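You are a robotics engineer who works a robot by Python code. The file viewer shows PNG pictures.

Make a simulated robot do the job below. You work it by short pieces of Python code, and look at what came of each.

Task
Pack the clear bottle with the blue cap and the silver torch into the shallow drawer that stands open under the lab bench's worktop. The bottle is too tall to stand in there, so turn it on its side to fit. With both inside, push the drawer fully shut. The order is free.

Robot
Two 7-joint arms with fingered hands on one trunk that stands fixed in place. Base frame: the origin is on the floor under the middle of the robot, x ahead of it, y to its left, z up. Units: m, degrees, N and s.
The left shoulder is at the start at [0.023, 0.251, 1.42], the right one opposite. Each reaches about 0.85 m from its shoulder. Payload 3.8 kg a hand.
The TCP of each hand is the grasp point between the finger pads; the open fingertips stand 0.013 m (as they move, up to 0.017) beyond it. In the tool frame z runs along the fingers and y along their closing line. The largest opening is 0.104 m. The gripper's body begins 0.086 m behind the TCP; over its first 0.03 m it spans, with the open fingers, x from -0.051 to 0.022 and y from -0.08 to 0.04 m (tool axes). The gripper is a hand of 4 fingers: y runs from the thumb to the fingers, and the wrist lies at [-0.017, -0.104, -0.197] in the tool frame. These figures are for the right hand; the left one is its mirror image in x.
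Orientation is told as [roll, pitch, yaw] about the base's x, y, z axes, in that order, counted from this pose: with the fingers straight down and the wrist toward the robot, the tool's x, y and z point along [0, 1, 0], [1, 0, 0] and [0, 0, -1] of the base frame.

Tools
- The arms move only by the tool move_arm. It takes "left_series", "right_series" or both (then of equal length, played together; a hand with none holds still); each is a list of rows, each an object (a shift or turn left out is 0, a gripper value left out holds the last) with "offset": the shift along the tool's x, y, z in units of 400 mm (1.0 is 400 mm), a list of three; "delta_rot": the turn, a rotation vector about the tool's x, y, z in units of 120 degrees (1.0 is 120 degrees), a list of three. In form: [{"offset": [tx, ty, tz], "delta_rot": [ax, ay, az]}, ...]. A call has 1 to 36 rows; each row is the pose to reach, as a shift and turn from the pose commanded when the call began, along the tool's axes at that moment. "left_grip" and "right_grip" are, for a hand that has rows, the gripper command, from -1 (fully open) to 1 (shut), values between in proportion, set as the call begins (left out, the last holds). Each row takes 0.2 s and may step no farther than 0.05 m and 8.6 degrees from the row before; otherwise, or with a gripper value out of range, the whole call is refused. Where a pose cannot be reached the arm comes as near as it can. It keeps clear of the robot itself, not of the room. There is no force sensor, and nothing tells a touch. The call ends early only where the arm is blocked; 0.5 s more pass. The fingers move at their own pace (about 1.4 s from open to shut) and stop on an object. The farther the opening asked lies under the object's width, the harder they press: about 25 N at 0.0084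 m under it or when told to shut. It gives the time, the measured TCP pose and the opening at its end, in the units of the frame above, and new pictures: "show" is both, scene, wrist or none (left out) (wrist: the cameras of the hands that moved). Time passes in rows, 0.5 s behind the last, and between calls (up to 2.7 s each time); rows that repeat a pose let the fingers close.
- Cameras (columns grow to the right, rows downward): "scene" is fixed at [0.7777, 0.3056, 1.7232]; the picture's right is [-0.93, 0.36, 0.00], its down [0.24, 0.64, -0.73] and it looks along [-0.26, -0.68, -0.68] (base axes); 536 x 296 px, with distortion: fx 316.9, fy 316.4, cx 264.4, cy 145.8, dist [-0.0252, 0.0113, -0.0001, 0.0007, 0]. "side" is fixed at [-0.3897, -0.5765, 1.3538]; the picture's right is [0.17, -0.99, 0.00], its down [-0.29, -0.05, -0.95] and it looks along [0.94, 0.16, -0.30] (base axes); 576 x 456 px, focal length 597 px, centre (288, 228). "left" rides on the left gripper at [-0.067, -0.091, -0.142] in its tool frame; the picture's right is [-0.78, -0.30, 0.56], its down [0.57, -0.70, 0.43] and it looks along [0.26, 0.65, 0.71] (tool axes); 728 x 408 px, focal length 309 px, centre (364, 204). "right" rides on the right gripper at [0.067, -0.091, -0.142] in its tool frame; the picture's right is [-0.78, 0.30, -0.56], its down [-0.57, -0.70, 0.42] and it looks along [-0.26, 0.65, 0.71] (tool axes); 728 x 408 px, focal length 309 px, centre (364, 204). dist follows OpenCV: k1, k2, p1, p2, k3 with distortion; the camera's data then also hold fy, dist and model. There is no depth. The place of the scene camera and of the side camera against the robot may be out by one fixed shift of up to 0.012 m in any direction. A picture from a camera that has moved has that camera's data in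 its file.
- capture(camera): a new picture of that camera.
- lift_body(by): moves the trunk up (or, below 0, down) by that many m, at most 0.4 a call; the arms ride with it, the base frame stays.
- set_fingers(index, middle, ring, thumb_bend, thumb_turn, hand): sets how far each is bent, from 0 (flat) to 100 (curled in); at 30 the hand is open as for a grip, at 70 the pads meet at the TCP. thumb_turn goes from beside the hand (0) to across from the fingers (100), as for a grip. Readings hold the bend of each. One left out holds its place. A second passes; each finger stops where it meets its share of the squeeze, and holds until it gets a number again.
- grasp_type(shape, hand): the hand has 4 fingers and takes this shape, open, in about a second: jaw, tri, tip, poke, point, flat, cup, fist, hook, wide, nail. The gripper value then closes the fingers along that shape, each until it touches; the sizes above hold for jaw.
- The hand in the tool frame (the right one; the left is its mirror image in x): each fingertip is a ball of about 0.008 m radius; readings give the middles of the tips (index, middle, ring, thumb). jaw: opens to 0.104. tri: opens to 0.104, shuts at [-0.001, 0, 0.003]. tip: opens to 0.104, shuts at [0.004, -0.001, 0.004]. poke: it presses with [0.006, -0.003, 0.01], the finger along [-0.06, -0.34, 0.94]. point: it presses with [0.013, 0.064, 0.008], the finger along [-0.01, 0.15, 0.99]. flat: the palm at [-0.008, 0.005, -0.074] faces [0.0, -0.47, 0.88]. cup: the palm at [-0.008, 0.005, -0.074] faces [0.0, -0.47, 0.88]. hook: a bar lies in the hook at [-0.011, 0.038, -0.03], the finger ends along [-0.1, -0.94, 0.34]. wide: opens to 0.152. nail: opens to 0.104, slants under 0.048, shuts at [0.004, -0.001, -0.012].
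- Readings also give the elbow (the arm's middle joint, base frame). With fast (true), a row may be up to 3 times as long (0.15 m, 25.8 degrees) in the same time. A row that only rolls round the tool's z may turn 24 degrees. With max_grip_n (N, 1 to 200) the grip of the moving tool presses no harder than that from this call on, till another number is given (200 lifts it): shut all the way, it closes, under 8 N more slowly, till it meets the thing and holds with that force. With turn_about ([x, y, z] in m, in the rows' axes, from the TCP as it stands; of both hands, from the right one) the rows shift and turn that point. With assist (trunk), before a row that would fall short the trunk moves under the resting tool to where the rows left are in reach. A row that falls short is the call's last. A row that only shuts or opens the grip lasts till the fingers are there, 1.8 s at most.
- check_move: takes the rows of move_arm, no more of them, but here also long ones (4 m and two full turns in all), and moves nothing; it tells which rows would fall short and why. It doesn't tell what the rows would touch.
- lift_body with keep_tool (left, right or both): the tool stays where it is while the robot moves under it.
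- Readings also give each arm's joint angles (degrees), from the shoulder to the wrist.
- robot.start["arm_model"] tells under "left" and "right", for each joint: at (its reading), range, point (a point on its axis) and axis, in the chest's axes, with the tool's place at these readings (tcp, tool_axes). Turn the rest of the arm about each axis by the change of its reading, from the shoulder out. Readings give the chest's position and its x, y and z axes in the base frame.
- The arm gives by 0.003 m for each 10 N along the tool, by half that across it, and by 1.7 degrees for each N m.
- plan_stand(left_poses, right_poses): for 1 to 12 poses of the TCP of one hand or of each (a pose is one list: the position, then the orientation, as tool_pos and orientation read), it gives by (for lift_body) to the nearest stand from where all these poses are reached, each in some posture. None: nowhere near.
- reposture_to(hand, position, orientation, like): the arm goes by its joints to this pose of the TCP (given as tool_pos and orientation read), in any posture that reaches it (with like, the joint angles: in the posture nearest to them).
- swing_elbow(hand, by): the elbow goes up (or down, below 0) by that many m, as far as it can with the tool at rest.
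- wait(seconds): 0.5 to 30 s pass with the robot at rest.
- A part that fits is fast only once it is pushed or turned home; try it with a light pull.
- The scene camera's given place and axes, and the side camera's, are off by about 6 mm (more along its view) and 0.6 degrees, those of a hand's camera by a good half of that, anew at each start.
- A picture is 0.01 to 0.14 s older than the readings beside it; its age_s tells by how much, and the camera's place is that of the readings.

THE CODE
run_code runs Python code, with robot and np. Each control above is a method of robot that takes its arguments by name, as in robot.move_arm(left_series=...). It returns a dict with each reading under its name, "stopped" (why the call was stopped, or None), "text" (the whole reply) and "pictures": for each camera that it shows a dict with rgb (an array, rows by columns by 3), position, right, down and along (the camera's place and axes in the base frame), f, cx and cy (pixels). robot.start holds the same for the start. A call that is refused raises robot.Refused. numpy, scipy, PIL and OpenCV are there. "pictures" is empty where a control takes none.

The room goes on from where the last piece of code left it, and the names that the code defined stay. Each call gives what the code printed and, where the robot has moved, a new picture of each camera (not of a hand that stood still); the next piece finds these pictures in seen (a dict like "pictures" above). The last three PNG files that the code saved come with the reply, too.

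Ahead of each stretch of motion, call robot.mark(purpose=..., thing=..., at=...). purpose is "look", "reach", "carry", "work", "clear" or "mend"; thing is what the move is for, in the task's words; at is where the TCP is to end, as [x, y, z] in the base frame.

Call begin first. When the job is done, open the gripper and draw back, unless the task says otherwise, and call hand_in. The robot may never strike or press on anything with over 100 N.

Request:
begin()

```text
The code runs in /workdir/runs/start0.
t: 0.0
left_tool_pos: [0.5347, -0.0348, 1.3016]
left_orientation: [0.1, 0.1, 0.0]
left_grip_width: 0.1039
left_shape: jaw
left_bend: [30.0, 30.0, 30.0, 30.0, 98.0]
left_fingertips: [[-0.0123, 0.0595, 0.0026], [0.0101, 0.0604, 0.0041], [0.0348, 0.0597, 0.0003], [-0.0005, -0.0602, 0.0015]]
left_joint angles: [81.0, 3.7, -63.4, 87.1, 40.8, -103.2, 65.9]
left_elbow: [0.3466, 0.2461, 1.3779]
right_tool_pos: [0.2922, -0.4038, 1.128]
right_orientation: [0.1, 0.2, -0.1]
right_grip_width: 0.1038
right_shape: jaw
right_bend: [30.0, 30.0, 30.0, 30.0, 98.0]
right_fingertips: [[0.0123, 0.0589, 0.003], [-0.0107, 0.06, 0.0044], [-0.0355, 0.0592, 0.0007], [0.0002, -0.0595, 0.0012]]
right_joint angles: [1.2, 119.3, -45.9, 143.6, 7.1, -30.6, 103.8]
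right_elbow: [0.0459, -0.5372, 1.5571]
trunk travel left (down, up): [-0.57, 0.186]
chest position: [0.0067, -0.0014, 1.4183]
chest axes: [[0.9999, 0.0, -0.0115], [0.0, 1.0, 0.0015], [0.0115, -0.0015, 0.9999]]
at 0 s; pictures: scene, right, left, side
```

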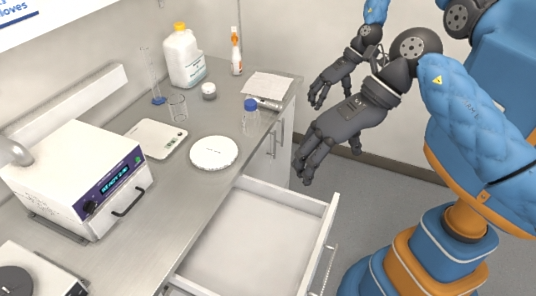

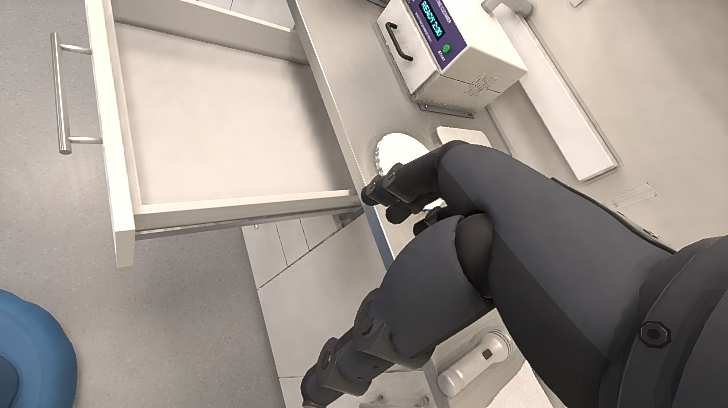

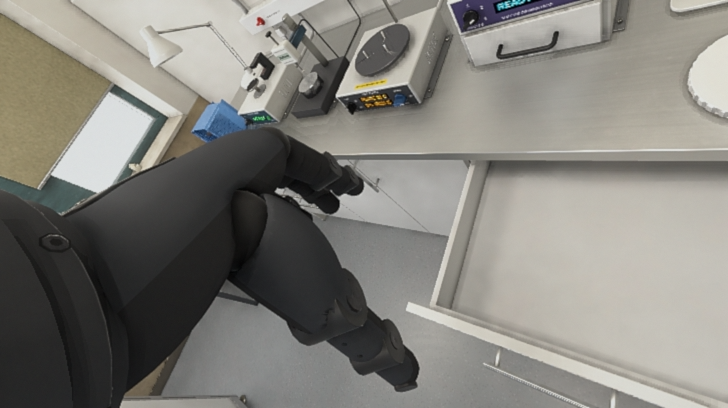

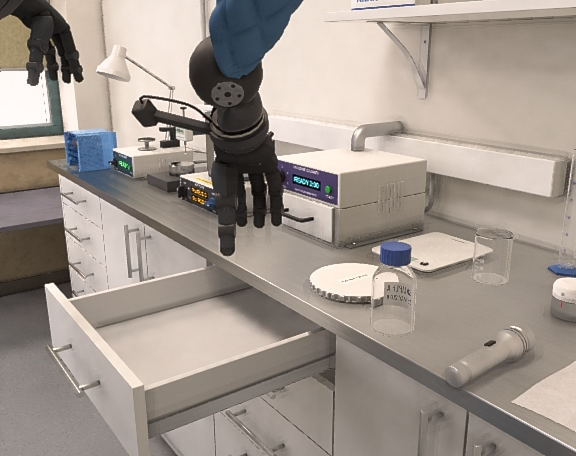

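```python
import cv2, os
from PIL import Image
st=robot.start
print(st.keys())
for k,v in st['pictures'].items():
    print(k,{a:(b if a!='rgb' else b.shape) for a,b in v.items()})
print(st['arm_model'])
P0=st['pictures']
def big(im,name,box=None,s=3):
    I=Image.fromarray(im)
    if box: I=I.crop(box)
    I=I.resize((int(I.width*s),int(I.height*s)),Image.BICUBIC); I.save(name)
big(P0['scene']['rgb'],'a.png',None,3)
big(P0['side']['rgb'],'b.png',None,3)
big(P0['right']['rgb'],'c.png',None,2.2)
```

```text
dict_keys(['stopped', 'text', 't', 'left_tool_pos', 'left_orientation', 'left_grip_width', 'left_shape', 'left_bend', 'left_fingertips', 'left_joint angles', 'left_elbow', 'right_tool_pos', 'right_orientation', 'right_grip_width', 'right_shape', 'right_bend', 'right_fingertips', 'right_joint angles', 'right_elbow', 'trunk travel left (down, up)', 'chest position', 'chest axes', 'pictures', 'arm_model'])
scene {'position': array([0.7777, 0.3056, 1.7232]), 'right': array([-0.9339,  0.3576,  0.    ]), 'down': array([ 0.2447,  0.639 , -0.7292]), 'along': array([-0.2608, -0.681 , -0.6843]), 'f': 316.9, 'cx': 264.4, 'cy': 145.8, 'fy': 316.4, 'dist': array([-0.0252,  0.0113, -0.0001,  0.0007,  0.    ]), 'model': 'radial', 'age_s': 0.102, 'rgb': (296, 536, 3)}
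right {'position': array([ 0.2005, -0.3352,  1.2705]), 'right': array([ 0.2975, -0.7753,  0.5571]), 'down': array([-0.7009, -0.5736, -0.4239]), 'along': array([ 0.6483, -0.2643, -0.7141]), 'f': 309.2, 'cx': 364.0, 'cy': 204.0, 'age_s': 0.123, 'rgb': (408, 728, 3)}
left {'position': array([ 0.4453, -0.1031,  1.4444]), 'right': array([-0.2966, -0.7754, -0.5575]), 'down': array([-0.7024,  0.5726, -0.4227]), 'along': array([ 0.6469,  0.2662, -0.7145]), 'f': 309.2, 'cx': 364.0, 'cy': 204.0, 'age_s': 0.119, 'rgb': (408, 728, 3)}
side {'position': array([-0.3897, -0.5765,  1.3538]), 'right': array([ 0.1664, -0.9861,  0.    ]), 'down': array([-0.2935, -0.0495, -0.9547]), 'along': array([ 0.9413,  0.1589, -0.2977]), 'f': 596.7, 'cx': 288.0, 'cy': 228.0, 'age_s': 0.13, 'rgb': (456, 576, 3)}
{'left': {'at': [81.02, 3.67, -63.44, 87.13, 40.78, -103.23, 65.89], 'range': [[-66.0, 170.0], [-23.0, 147.0], [-147.0, 147.0], [2.0, 144.0], [-164.0, 164.0], [-115.0, 115.0], [-172.0, 172.0]], 'point': [[0.0167, 0.1837, 0.0005], [0.0167, 0.2527, 0.0004], [0.1121, 0.2589, -0.0144], [0.3383, 0.2469, -0.0362], [0.3839, 0.1656, -0.0008], [0.4192, -0.0141, 0.0854], [0.4528, -0.0142, 0.0419]], 'axis': [[0.0, -1.0, 0.0015], [0.1538, 0.0015, 0.9881], [-0.9861, -0.0637, 0.1536], [-0.1093, -0.4475, -0.8876], [-0.1745, 0.8877, -0.4261], [-0.722, -0.4096, -0.5577], [-0.6119, 0.0015, 0.791]], 'slides': [False, False, False, False, False, False, False], 'tcp': [0.5261, -0.0313, -0.1098], 'tool_axes': [[0.0, 1.0, -0.002], [0.9999, 0.0, 0.0126], [0.0126, -0.002, -0.9999]]}, 'right': {'at': [1.16, 119.26, -45.85, 143.59, 7.08, -30.57, 103.82], 'range': [[-66.0, 170.0], [-23.0, 147.0], [-147.0, 147.0], [2.0, 144.0], [-164.0, 164.0], [-115.0, 115.0], [-172.0, 172.0]], 'point': [[0.0167, -0.1795, 0.0011], [0.0167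, -0.2486, 0.0012], [0.0156, -0.3329, 0.0486], [0.0341, -0.54, 0.1411], [0.0918, -0.5167, 0.0632], [0.179, -0.417, -0.0898], [0.2126, -0.417, -0.1333]], 'axis': [[0.0, -1.0, 0.0015], [-0.9997, 0.0, -0.0227], [-0.0111, -0.8717, 0.4899], [0.7036, 0.3414, 0.6233], [0.4306, 0.4929, -0.7561], [0.7679, 0.2401, 0.5939], [0.612, -0.001, -0.7909]], 'slides': [False, False, False, False, False, False, False], 'tcp': [0.2859, -0.4004, -0.285], 'tool_axes': [[-0.0004, 1.0, -0.0015], [0.9999, 0.0004, 0.0128], [0.0128, -0.0015, -0.9999]]}}
at 0 s; pictures: a.png, b.png, c.png
```

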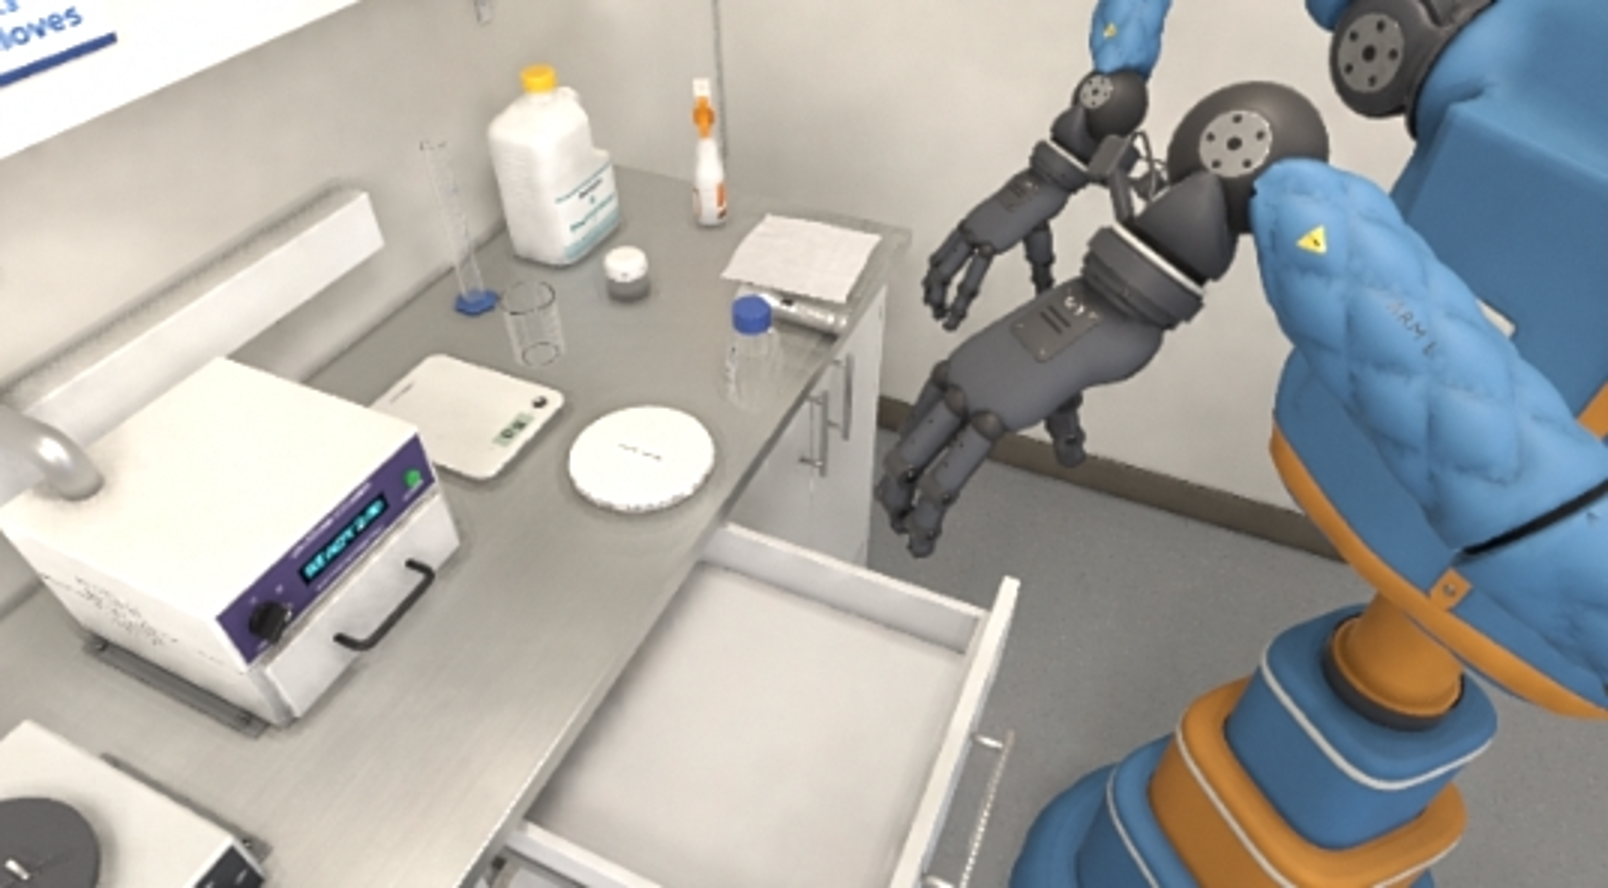

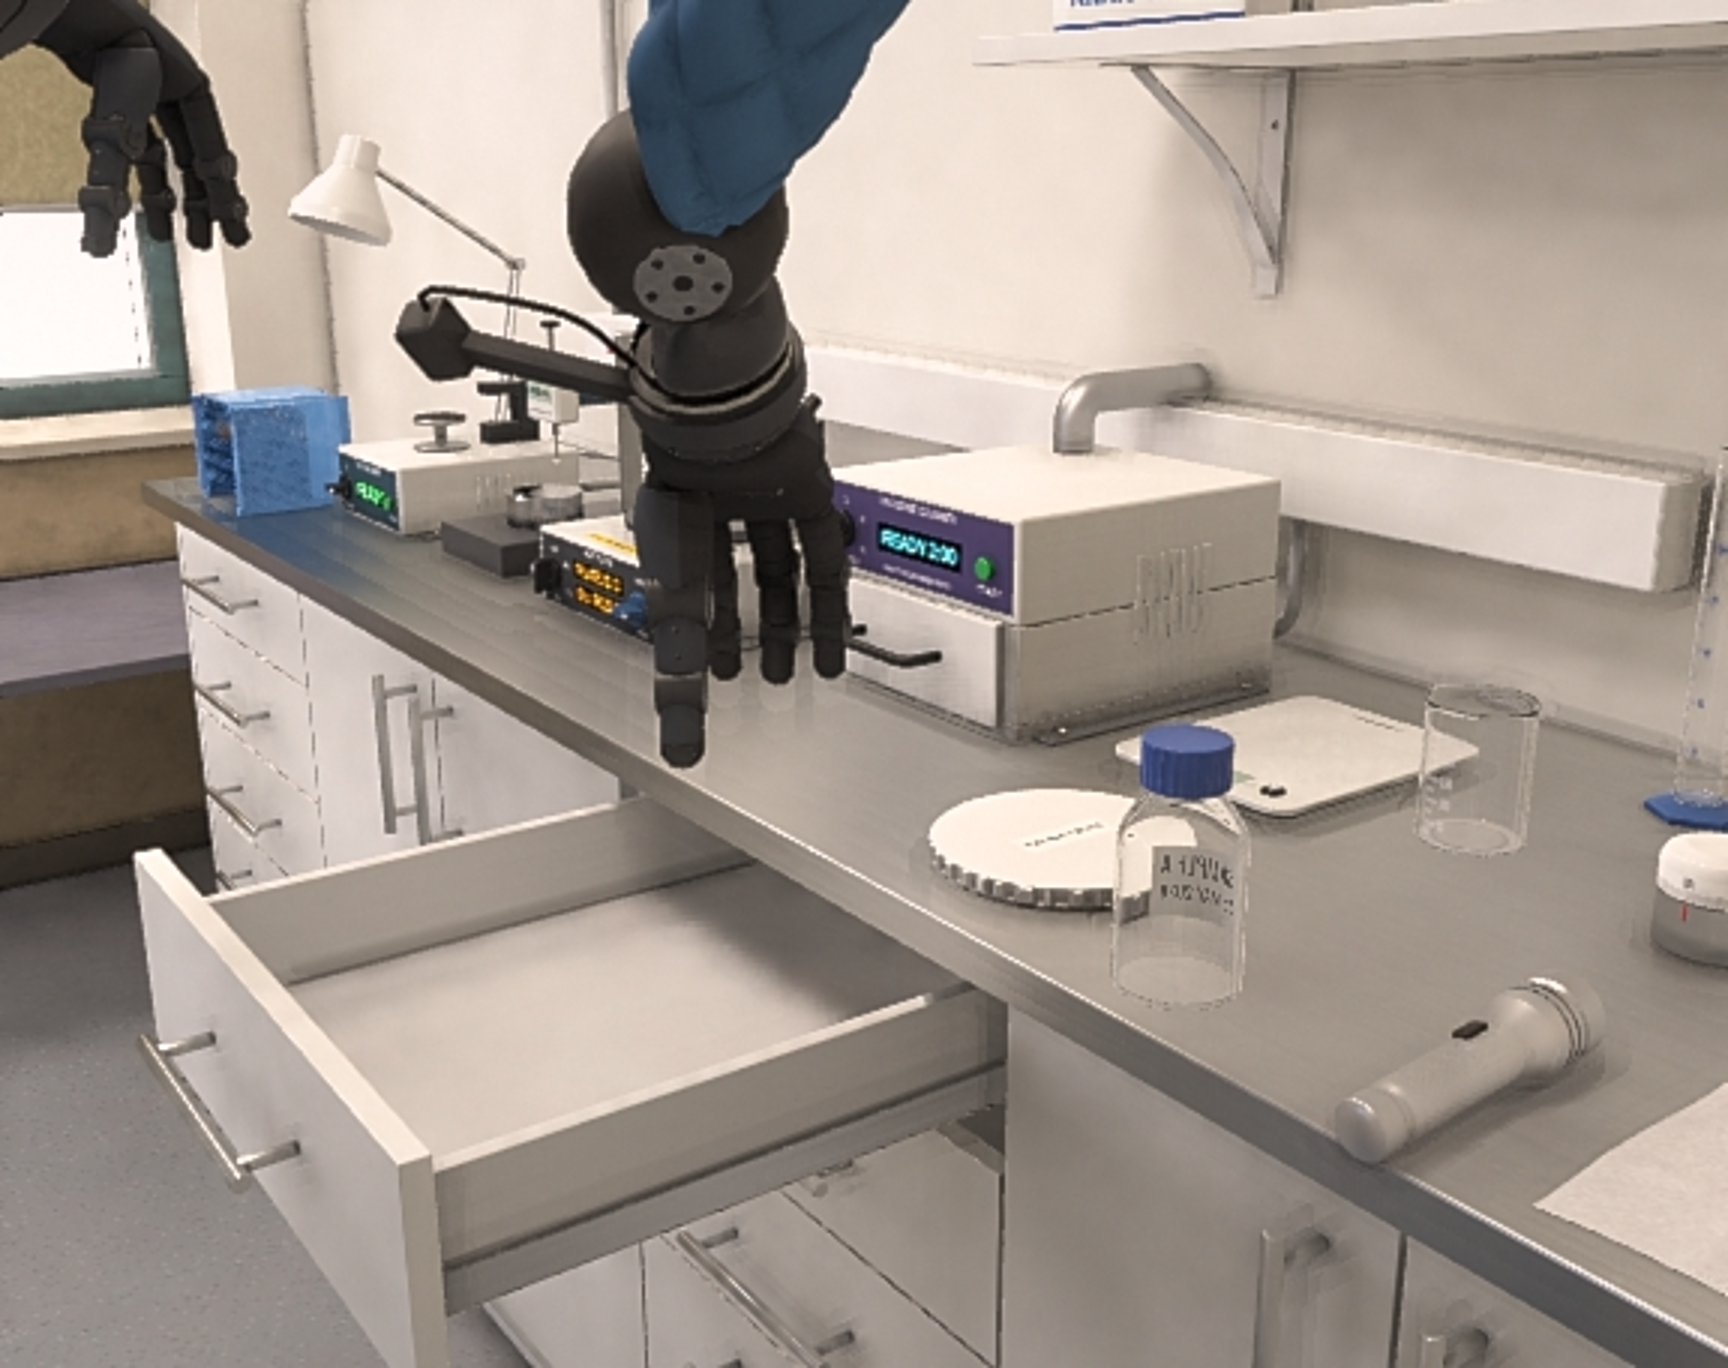

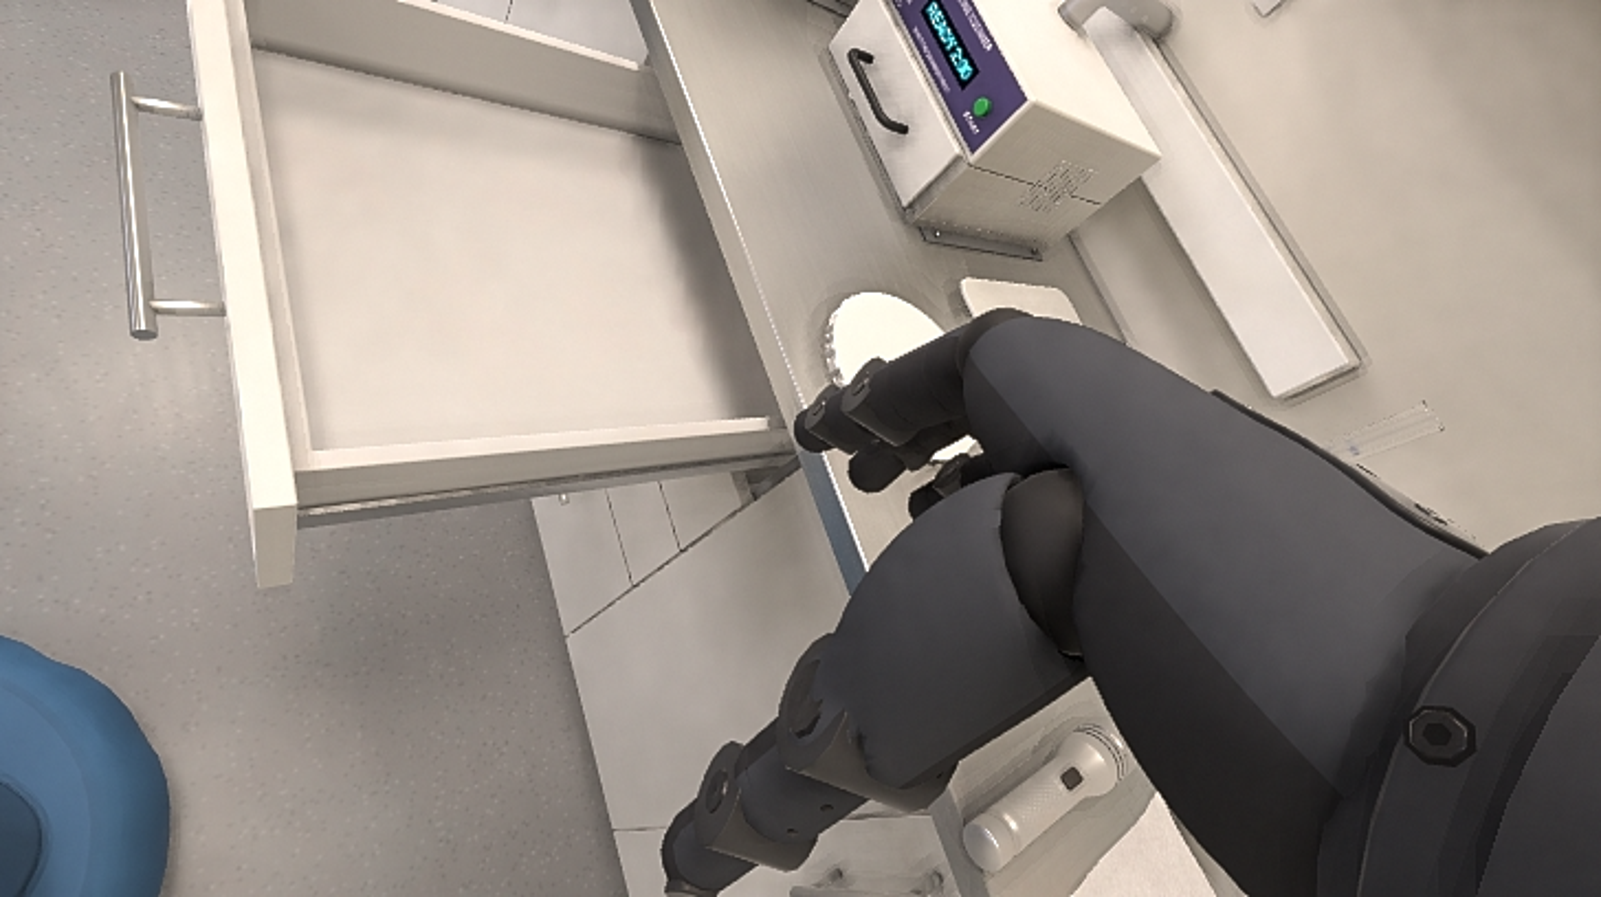

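```python
from scipy.spatial.transform import Rotation as Rot
from PIL import ImageDraw
def ray(c,u,v):
    x=(u-c['cx'])/c['f']; y=(v-c['cy'])/c.get('fy',c['f'])
    if 'dist' in c:
        K=np.array([[c['f'],0,c['cx']],[0,c.get('fy',c['f']),c['cy']],[0,0,1]])
        x,y=cv2.undistortPoints(np.array([[[u,v]]],float),K,np.array(c['dist']))[0,0]
    d=x*np.array(c['right'])+y*np.array(c['down'])+np.array(c['along'])
    return np.array(c['position']),d/np.linalg.norm(d)
def proj(c,p):
    p=np.asarray(p,float); d=p-np.array(c['position'])
    z=d@c['along']; x=(d@c['right'])/z; y=(d@c['down'])/z
    if 'dist' in c:
        k1,k2,p1,p2,k3=c['dist']; r2=x*x+y*y; f=1+k1*r2+k2*r2*r2
        x,y=x*f+2*p1*x*y+p2*(r2+2*x*x),y*f+p1*(r2+2*y*y)+2*p2*x*y
    return np.stack([c['cx']+c['f']*x,c['cy']+c.get('fy',c['f'])*y],-1)
def tri(*obs):
    A=np.zeros((3,3));b=np.zeros(3);rs=[]
    for c,u,v in obs:
        o,d=ray(c,u,v);M=np.eye(3)-np.outer(d,d);A+=M;b+=M@o;rs.append((o,M))
    p=np.linalg.solve(A,b)
    return p.round(4),[round(float(np.linalg.norm(M@(p-o))),4) for o,M in rs]
def onz(c,u,v,z):
    o,d=ray(c,u,v);return (o+d*(z-o[2])/d[2]).round(4)
def zoom(c,box,name,s=8,step=10,pts=None,lines=None):
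    im=c['rgb'] if isinstance(c,dict) else c
    I=Image.fromarray(im).crop(box); I=I.resize((int(I.width*s),int(I.height*s)),Image.LANCZOS)
    D=ImageDraw.Draw(I)
    if step:
      for u in range((box[0]//step+1)*step,box[2],step):
        X=(u-box[0]+.5)*s; D.line([X,0,X,8],fill=(255,0,0)); D.text((X-8,9),str(u),fill=(255,0,0))
        for v in range((box[1]//step+1)*step,box[3],step):
            Y=(v-box[1]+.5)*s; D.ellipse([X-1,Y-1,X+1,Y+1],fill=(255,0,0))
      for v in range((box[1]//step+1)*step,box[3],step):
        Y=(v-box[1]+.5)*s; D.line([0,Y,8,Y],fill=(255,0,0)); D.text((10,Y-5),str(v),fill=(255,0,0))
    if pts is not None:
        for p in pts:
            u,v=proj(c,p); X=(u-box[0]+.5)*s;Y=(v-box[1]+.5)*s; D.ellipse([X-2,Y-2,X+2,Y+2],fill=(0,200,0))
    if lines is not None:
        for L in lines:
            q=proj(c,np.array(L)); D.line([((u-box[0]+.5)*s,(v-box[1]+.5)*s) for u,v in q],fill=(0,200,0))
    I.save(name)
zoom(P0['scene'],(215,65,325,165),'a.png',10)
zoom(P0['side'],(355,230,555,400),'b.png',6)
zoom(P0['right'],(410,310,540,408),'c.png',9)
```

```text
at 0 s; pictures: a.png, b.png, c.png
```

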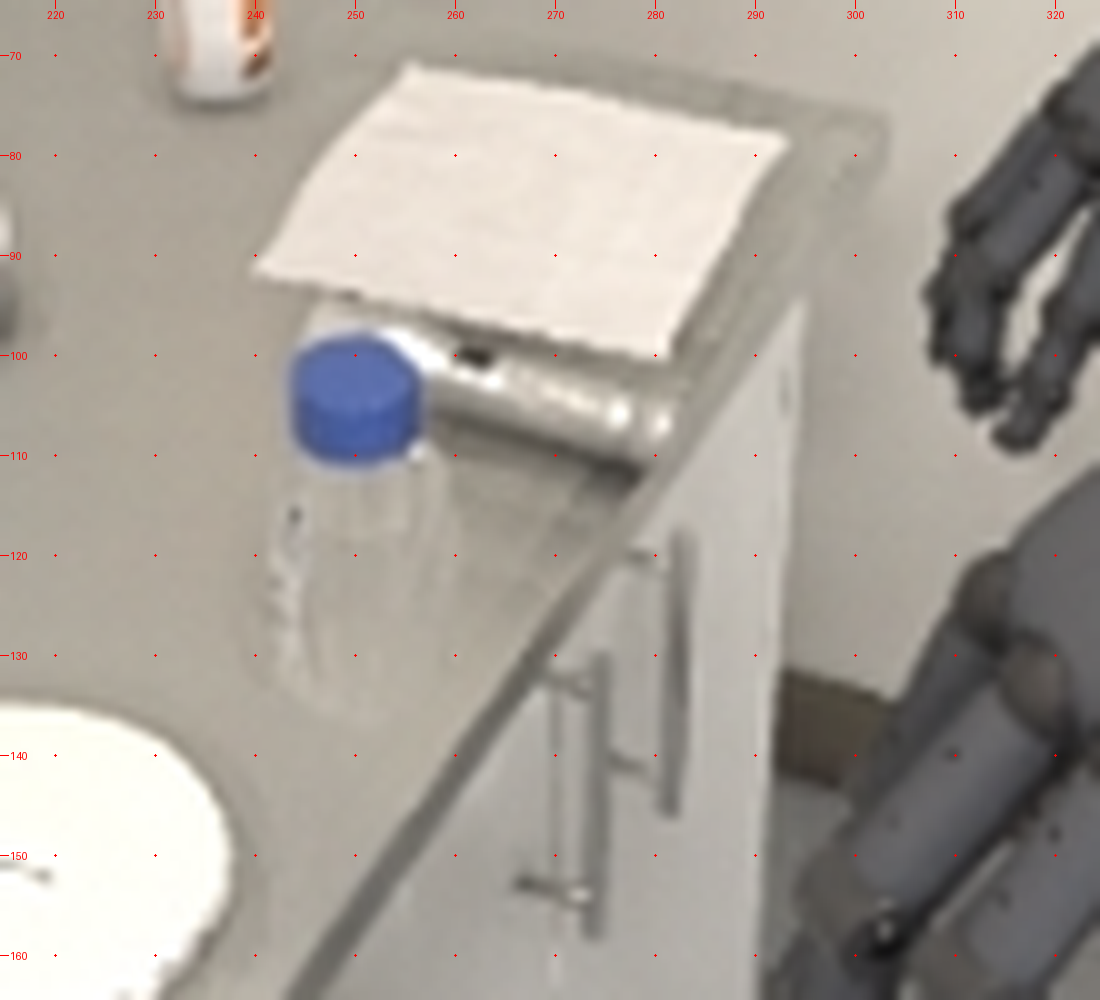

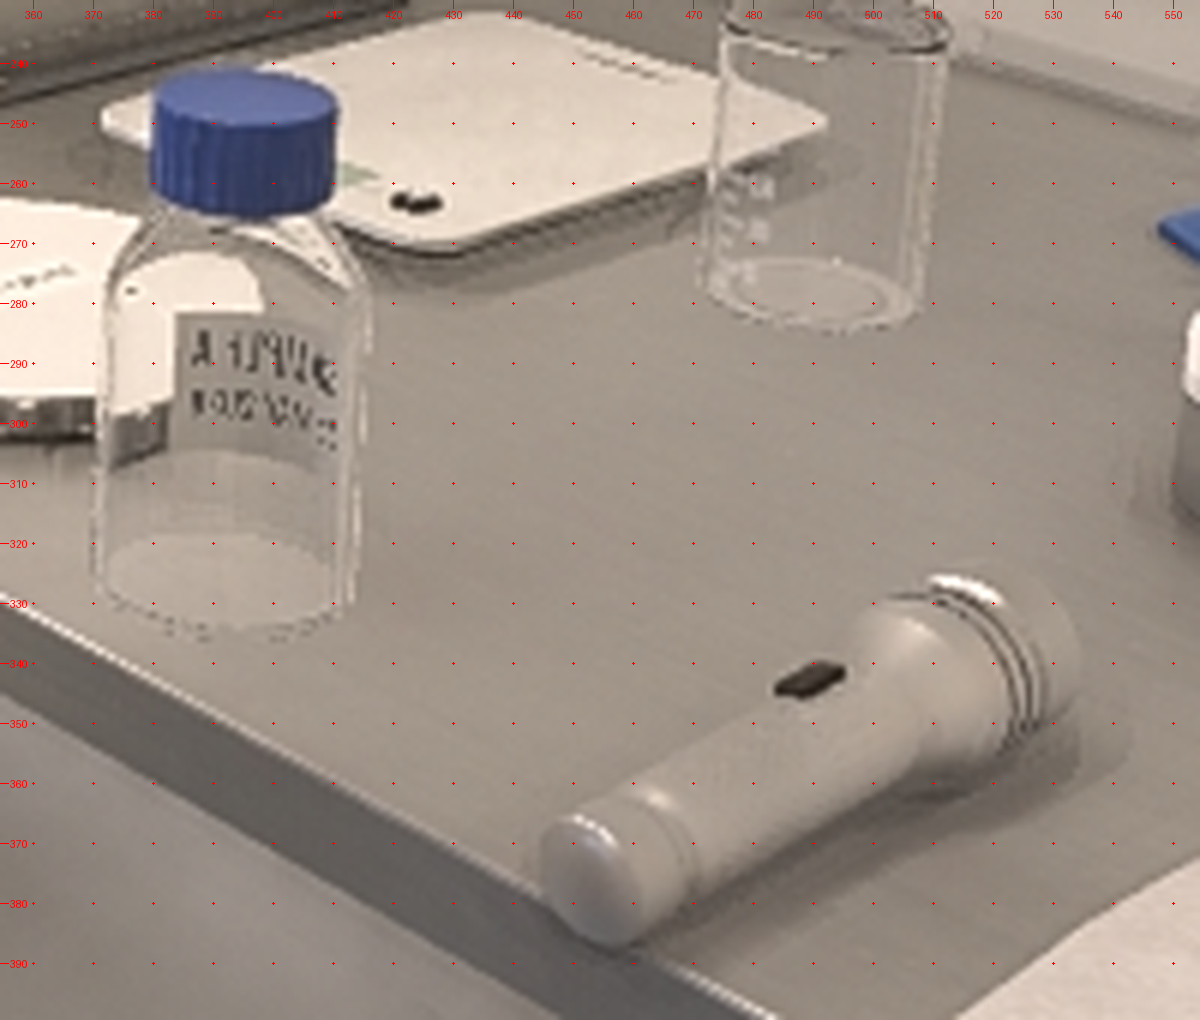

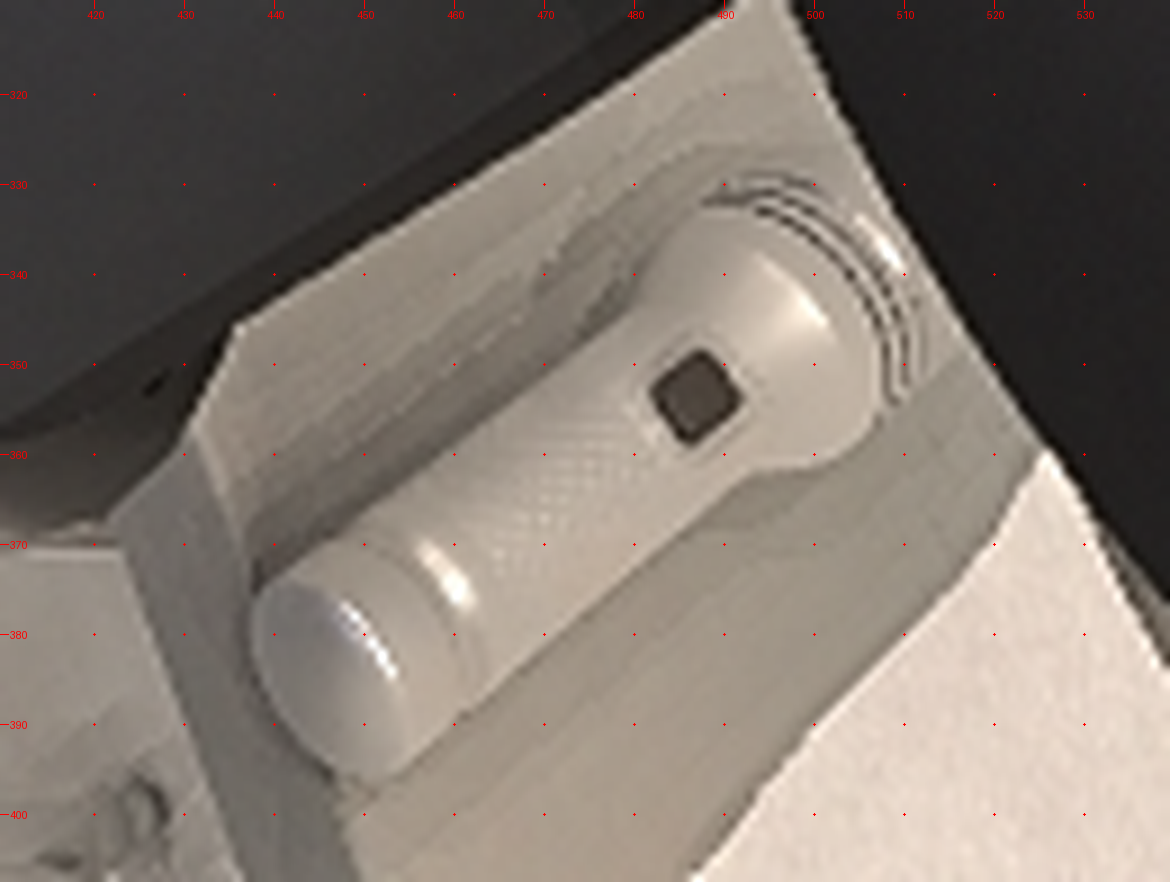

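```python
S,Sd,Rr,L=P0['scene'],P0['side'],P0['right'],P0['left']
print('cap',tri((S,250,102.3),(Sd,395.5,245.5)))
print('switch',tri((S,262,99.8),(Sd,489.5,342.3),(Rr,486.7,353.5)))
print('switch',tri((S,262,99.8),(Sd,489.5,342.3)))
print('switch',tri((S,262,99.8),(Rr,486.7,353.5)))
print('tail',tri((Sd,452.5,376.5),(Rr,446,385)))
zoom(S,(220,160,360,296),'a.png',8)
zoom(Sd,(30,255,230,456),'b.png',6)
zoom(Rr,(30,0,250,280),'c.png',4.5)
```

```text
cap (array([ 0.4894, -0.5942,  1.0554]), [0.0012, 0.0012])
switch (array([ 0.3946, -0.7272,  0.9527]), [0.0023, 0.0024, 0.0038])
switch (array([ 0.3927, -0.7287,  0.9538]), [0.0006, 0.0006])
switch (array([ 0.3944, -0.7216,  0.9558]), [0.0022, 0.0022])
tail (array([ 0.3343, -0.675 ,  0.9287]), [0.0013, 0.0013])
at 0 s; pictures: a.png, b.png, c.png
```

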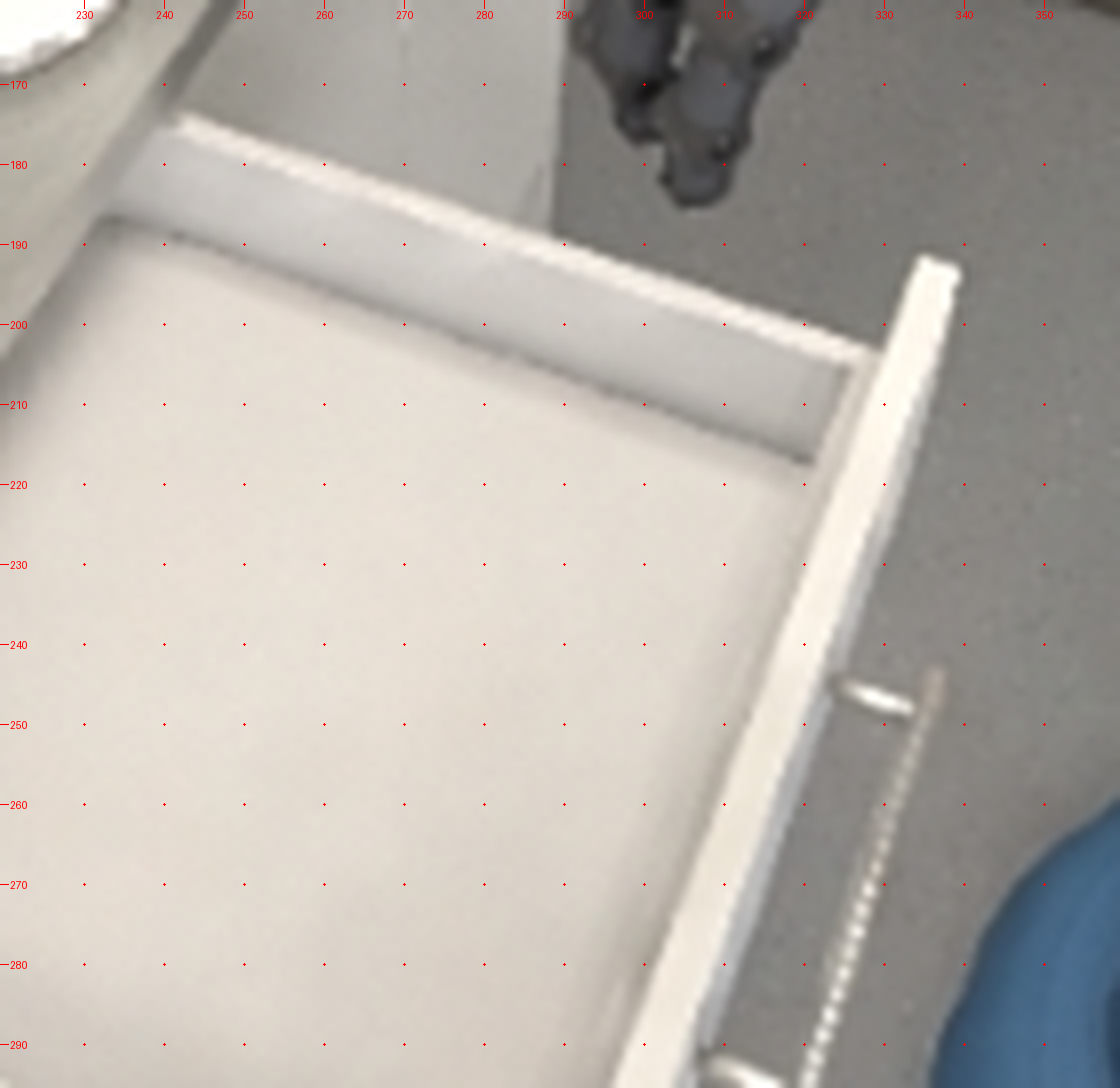

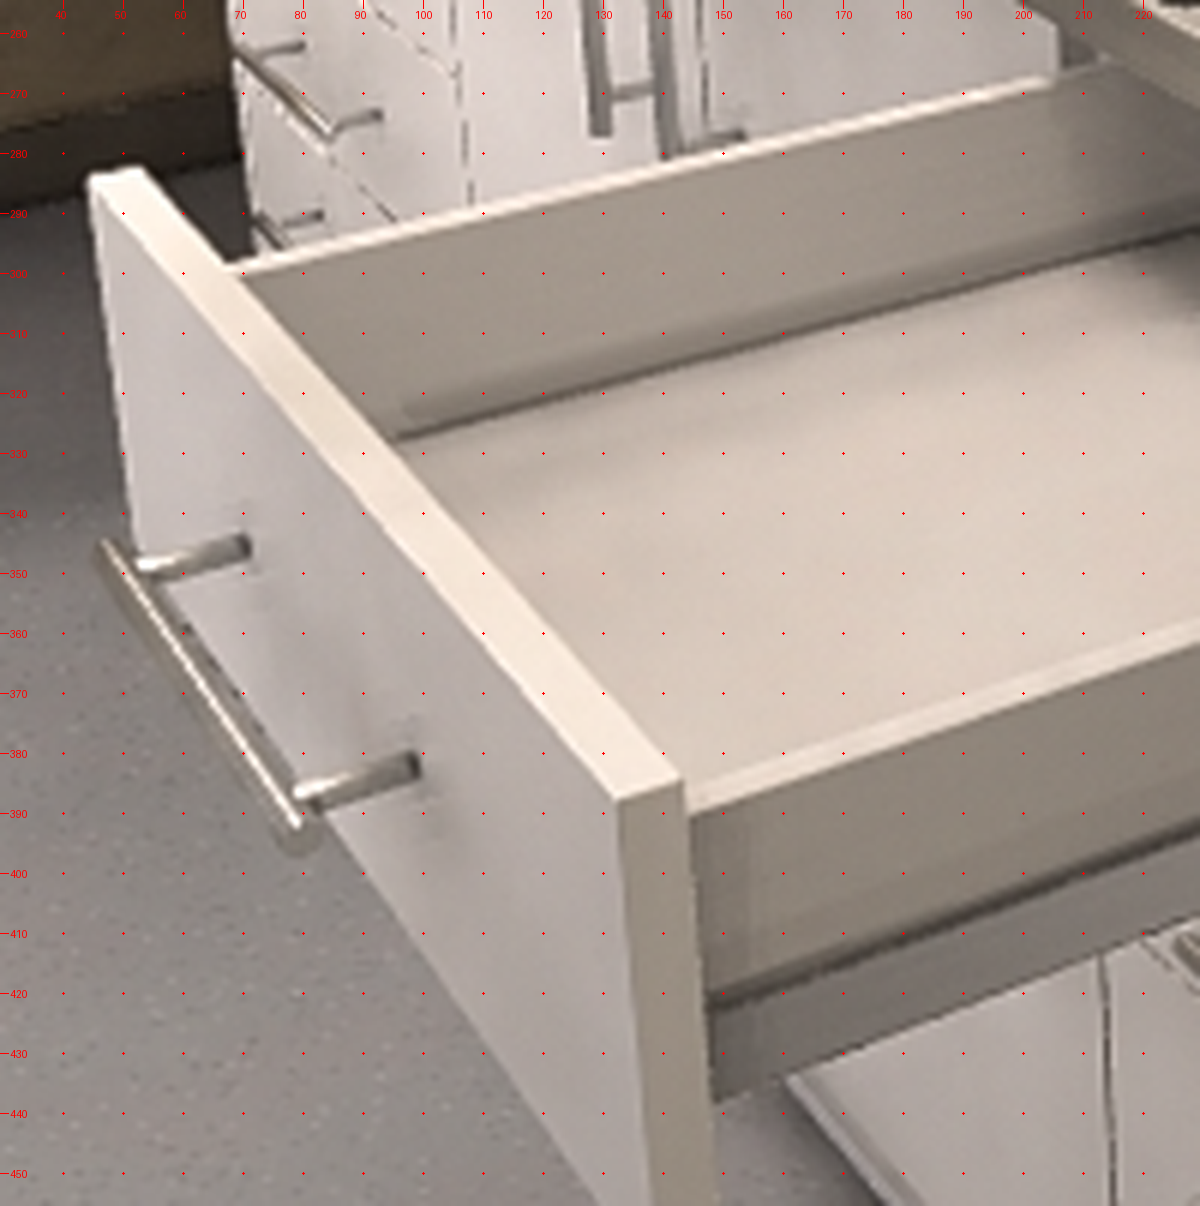

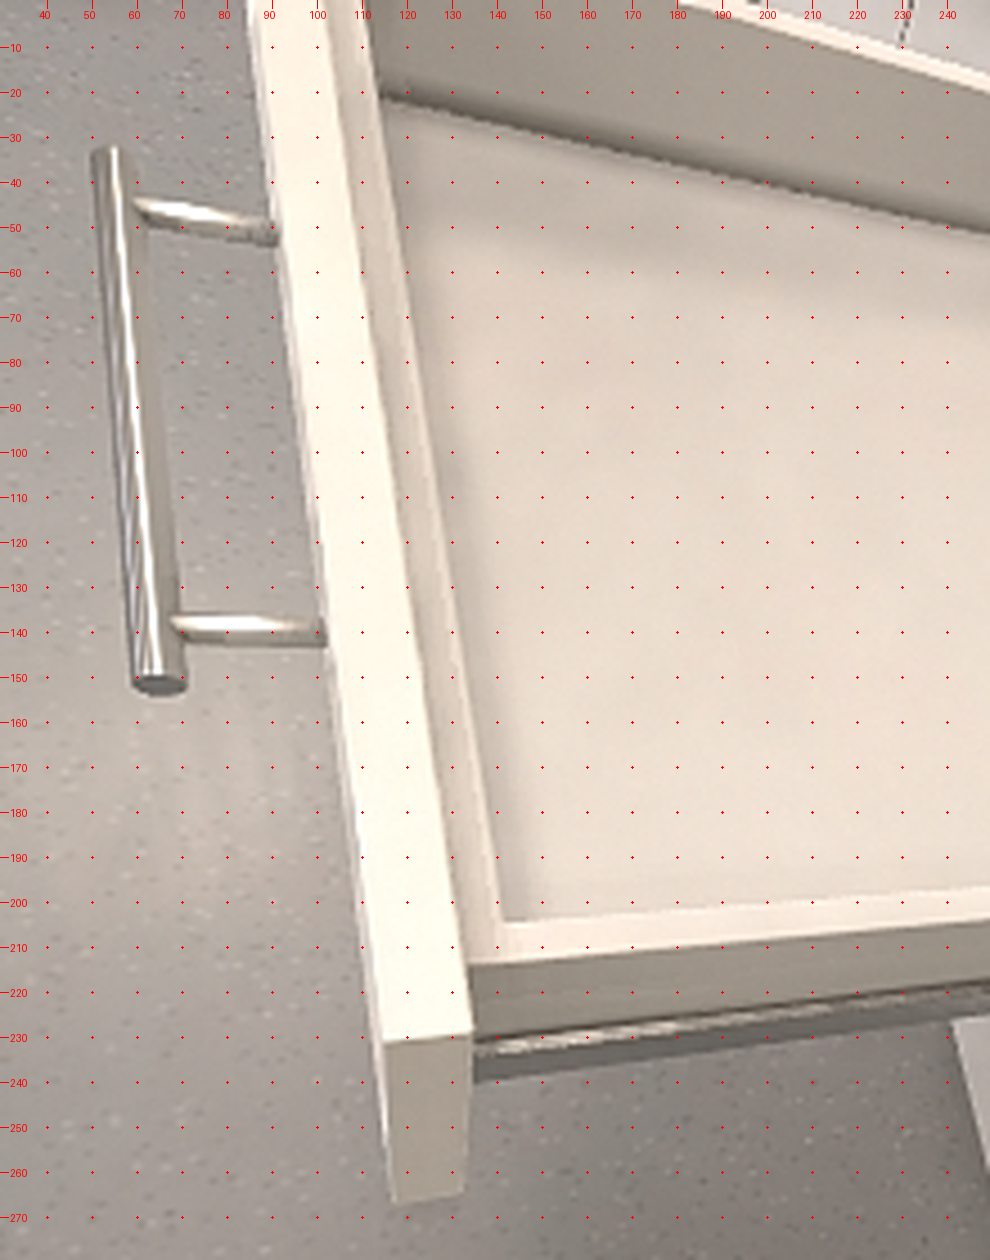

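```python
zoom(L,(390,140,728,408),'a.png',4,20)
zoom(Sd,(190,215,400,420),'b.png',6)
zoom(Rr,(230,0,490,280),'c.png',4.5)
```

```text
at 0 s; pictures: a.png, b.png, c.png
```

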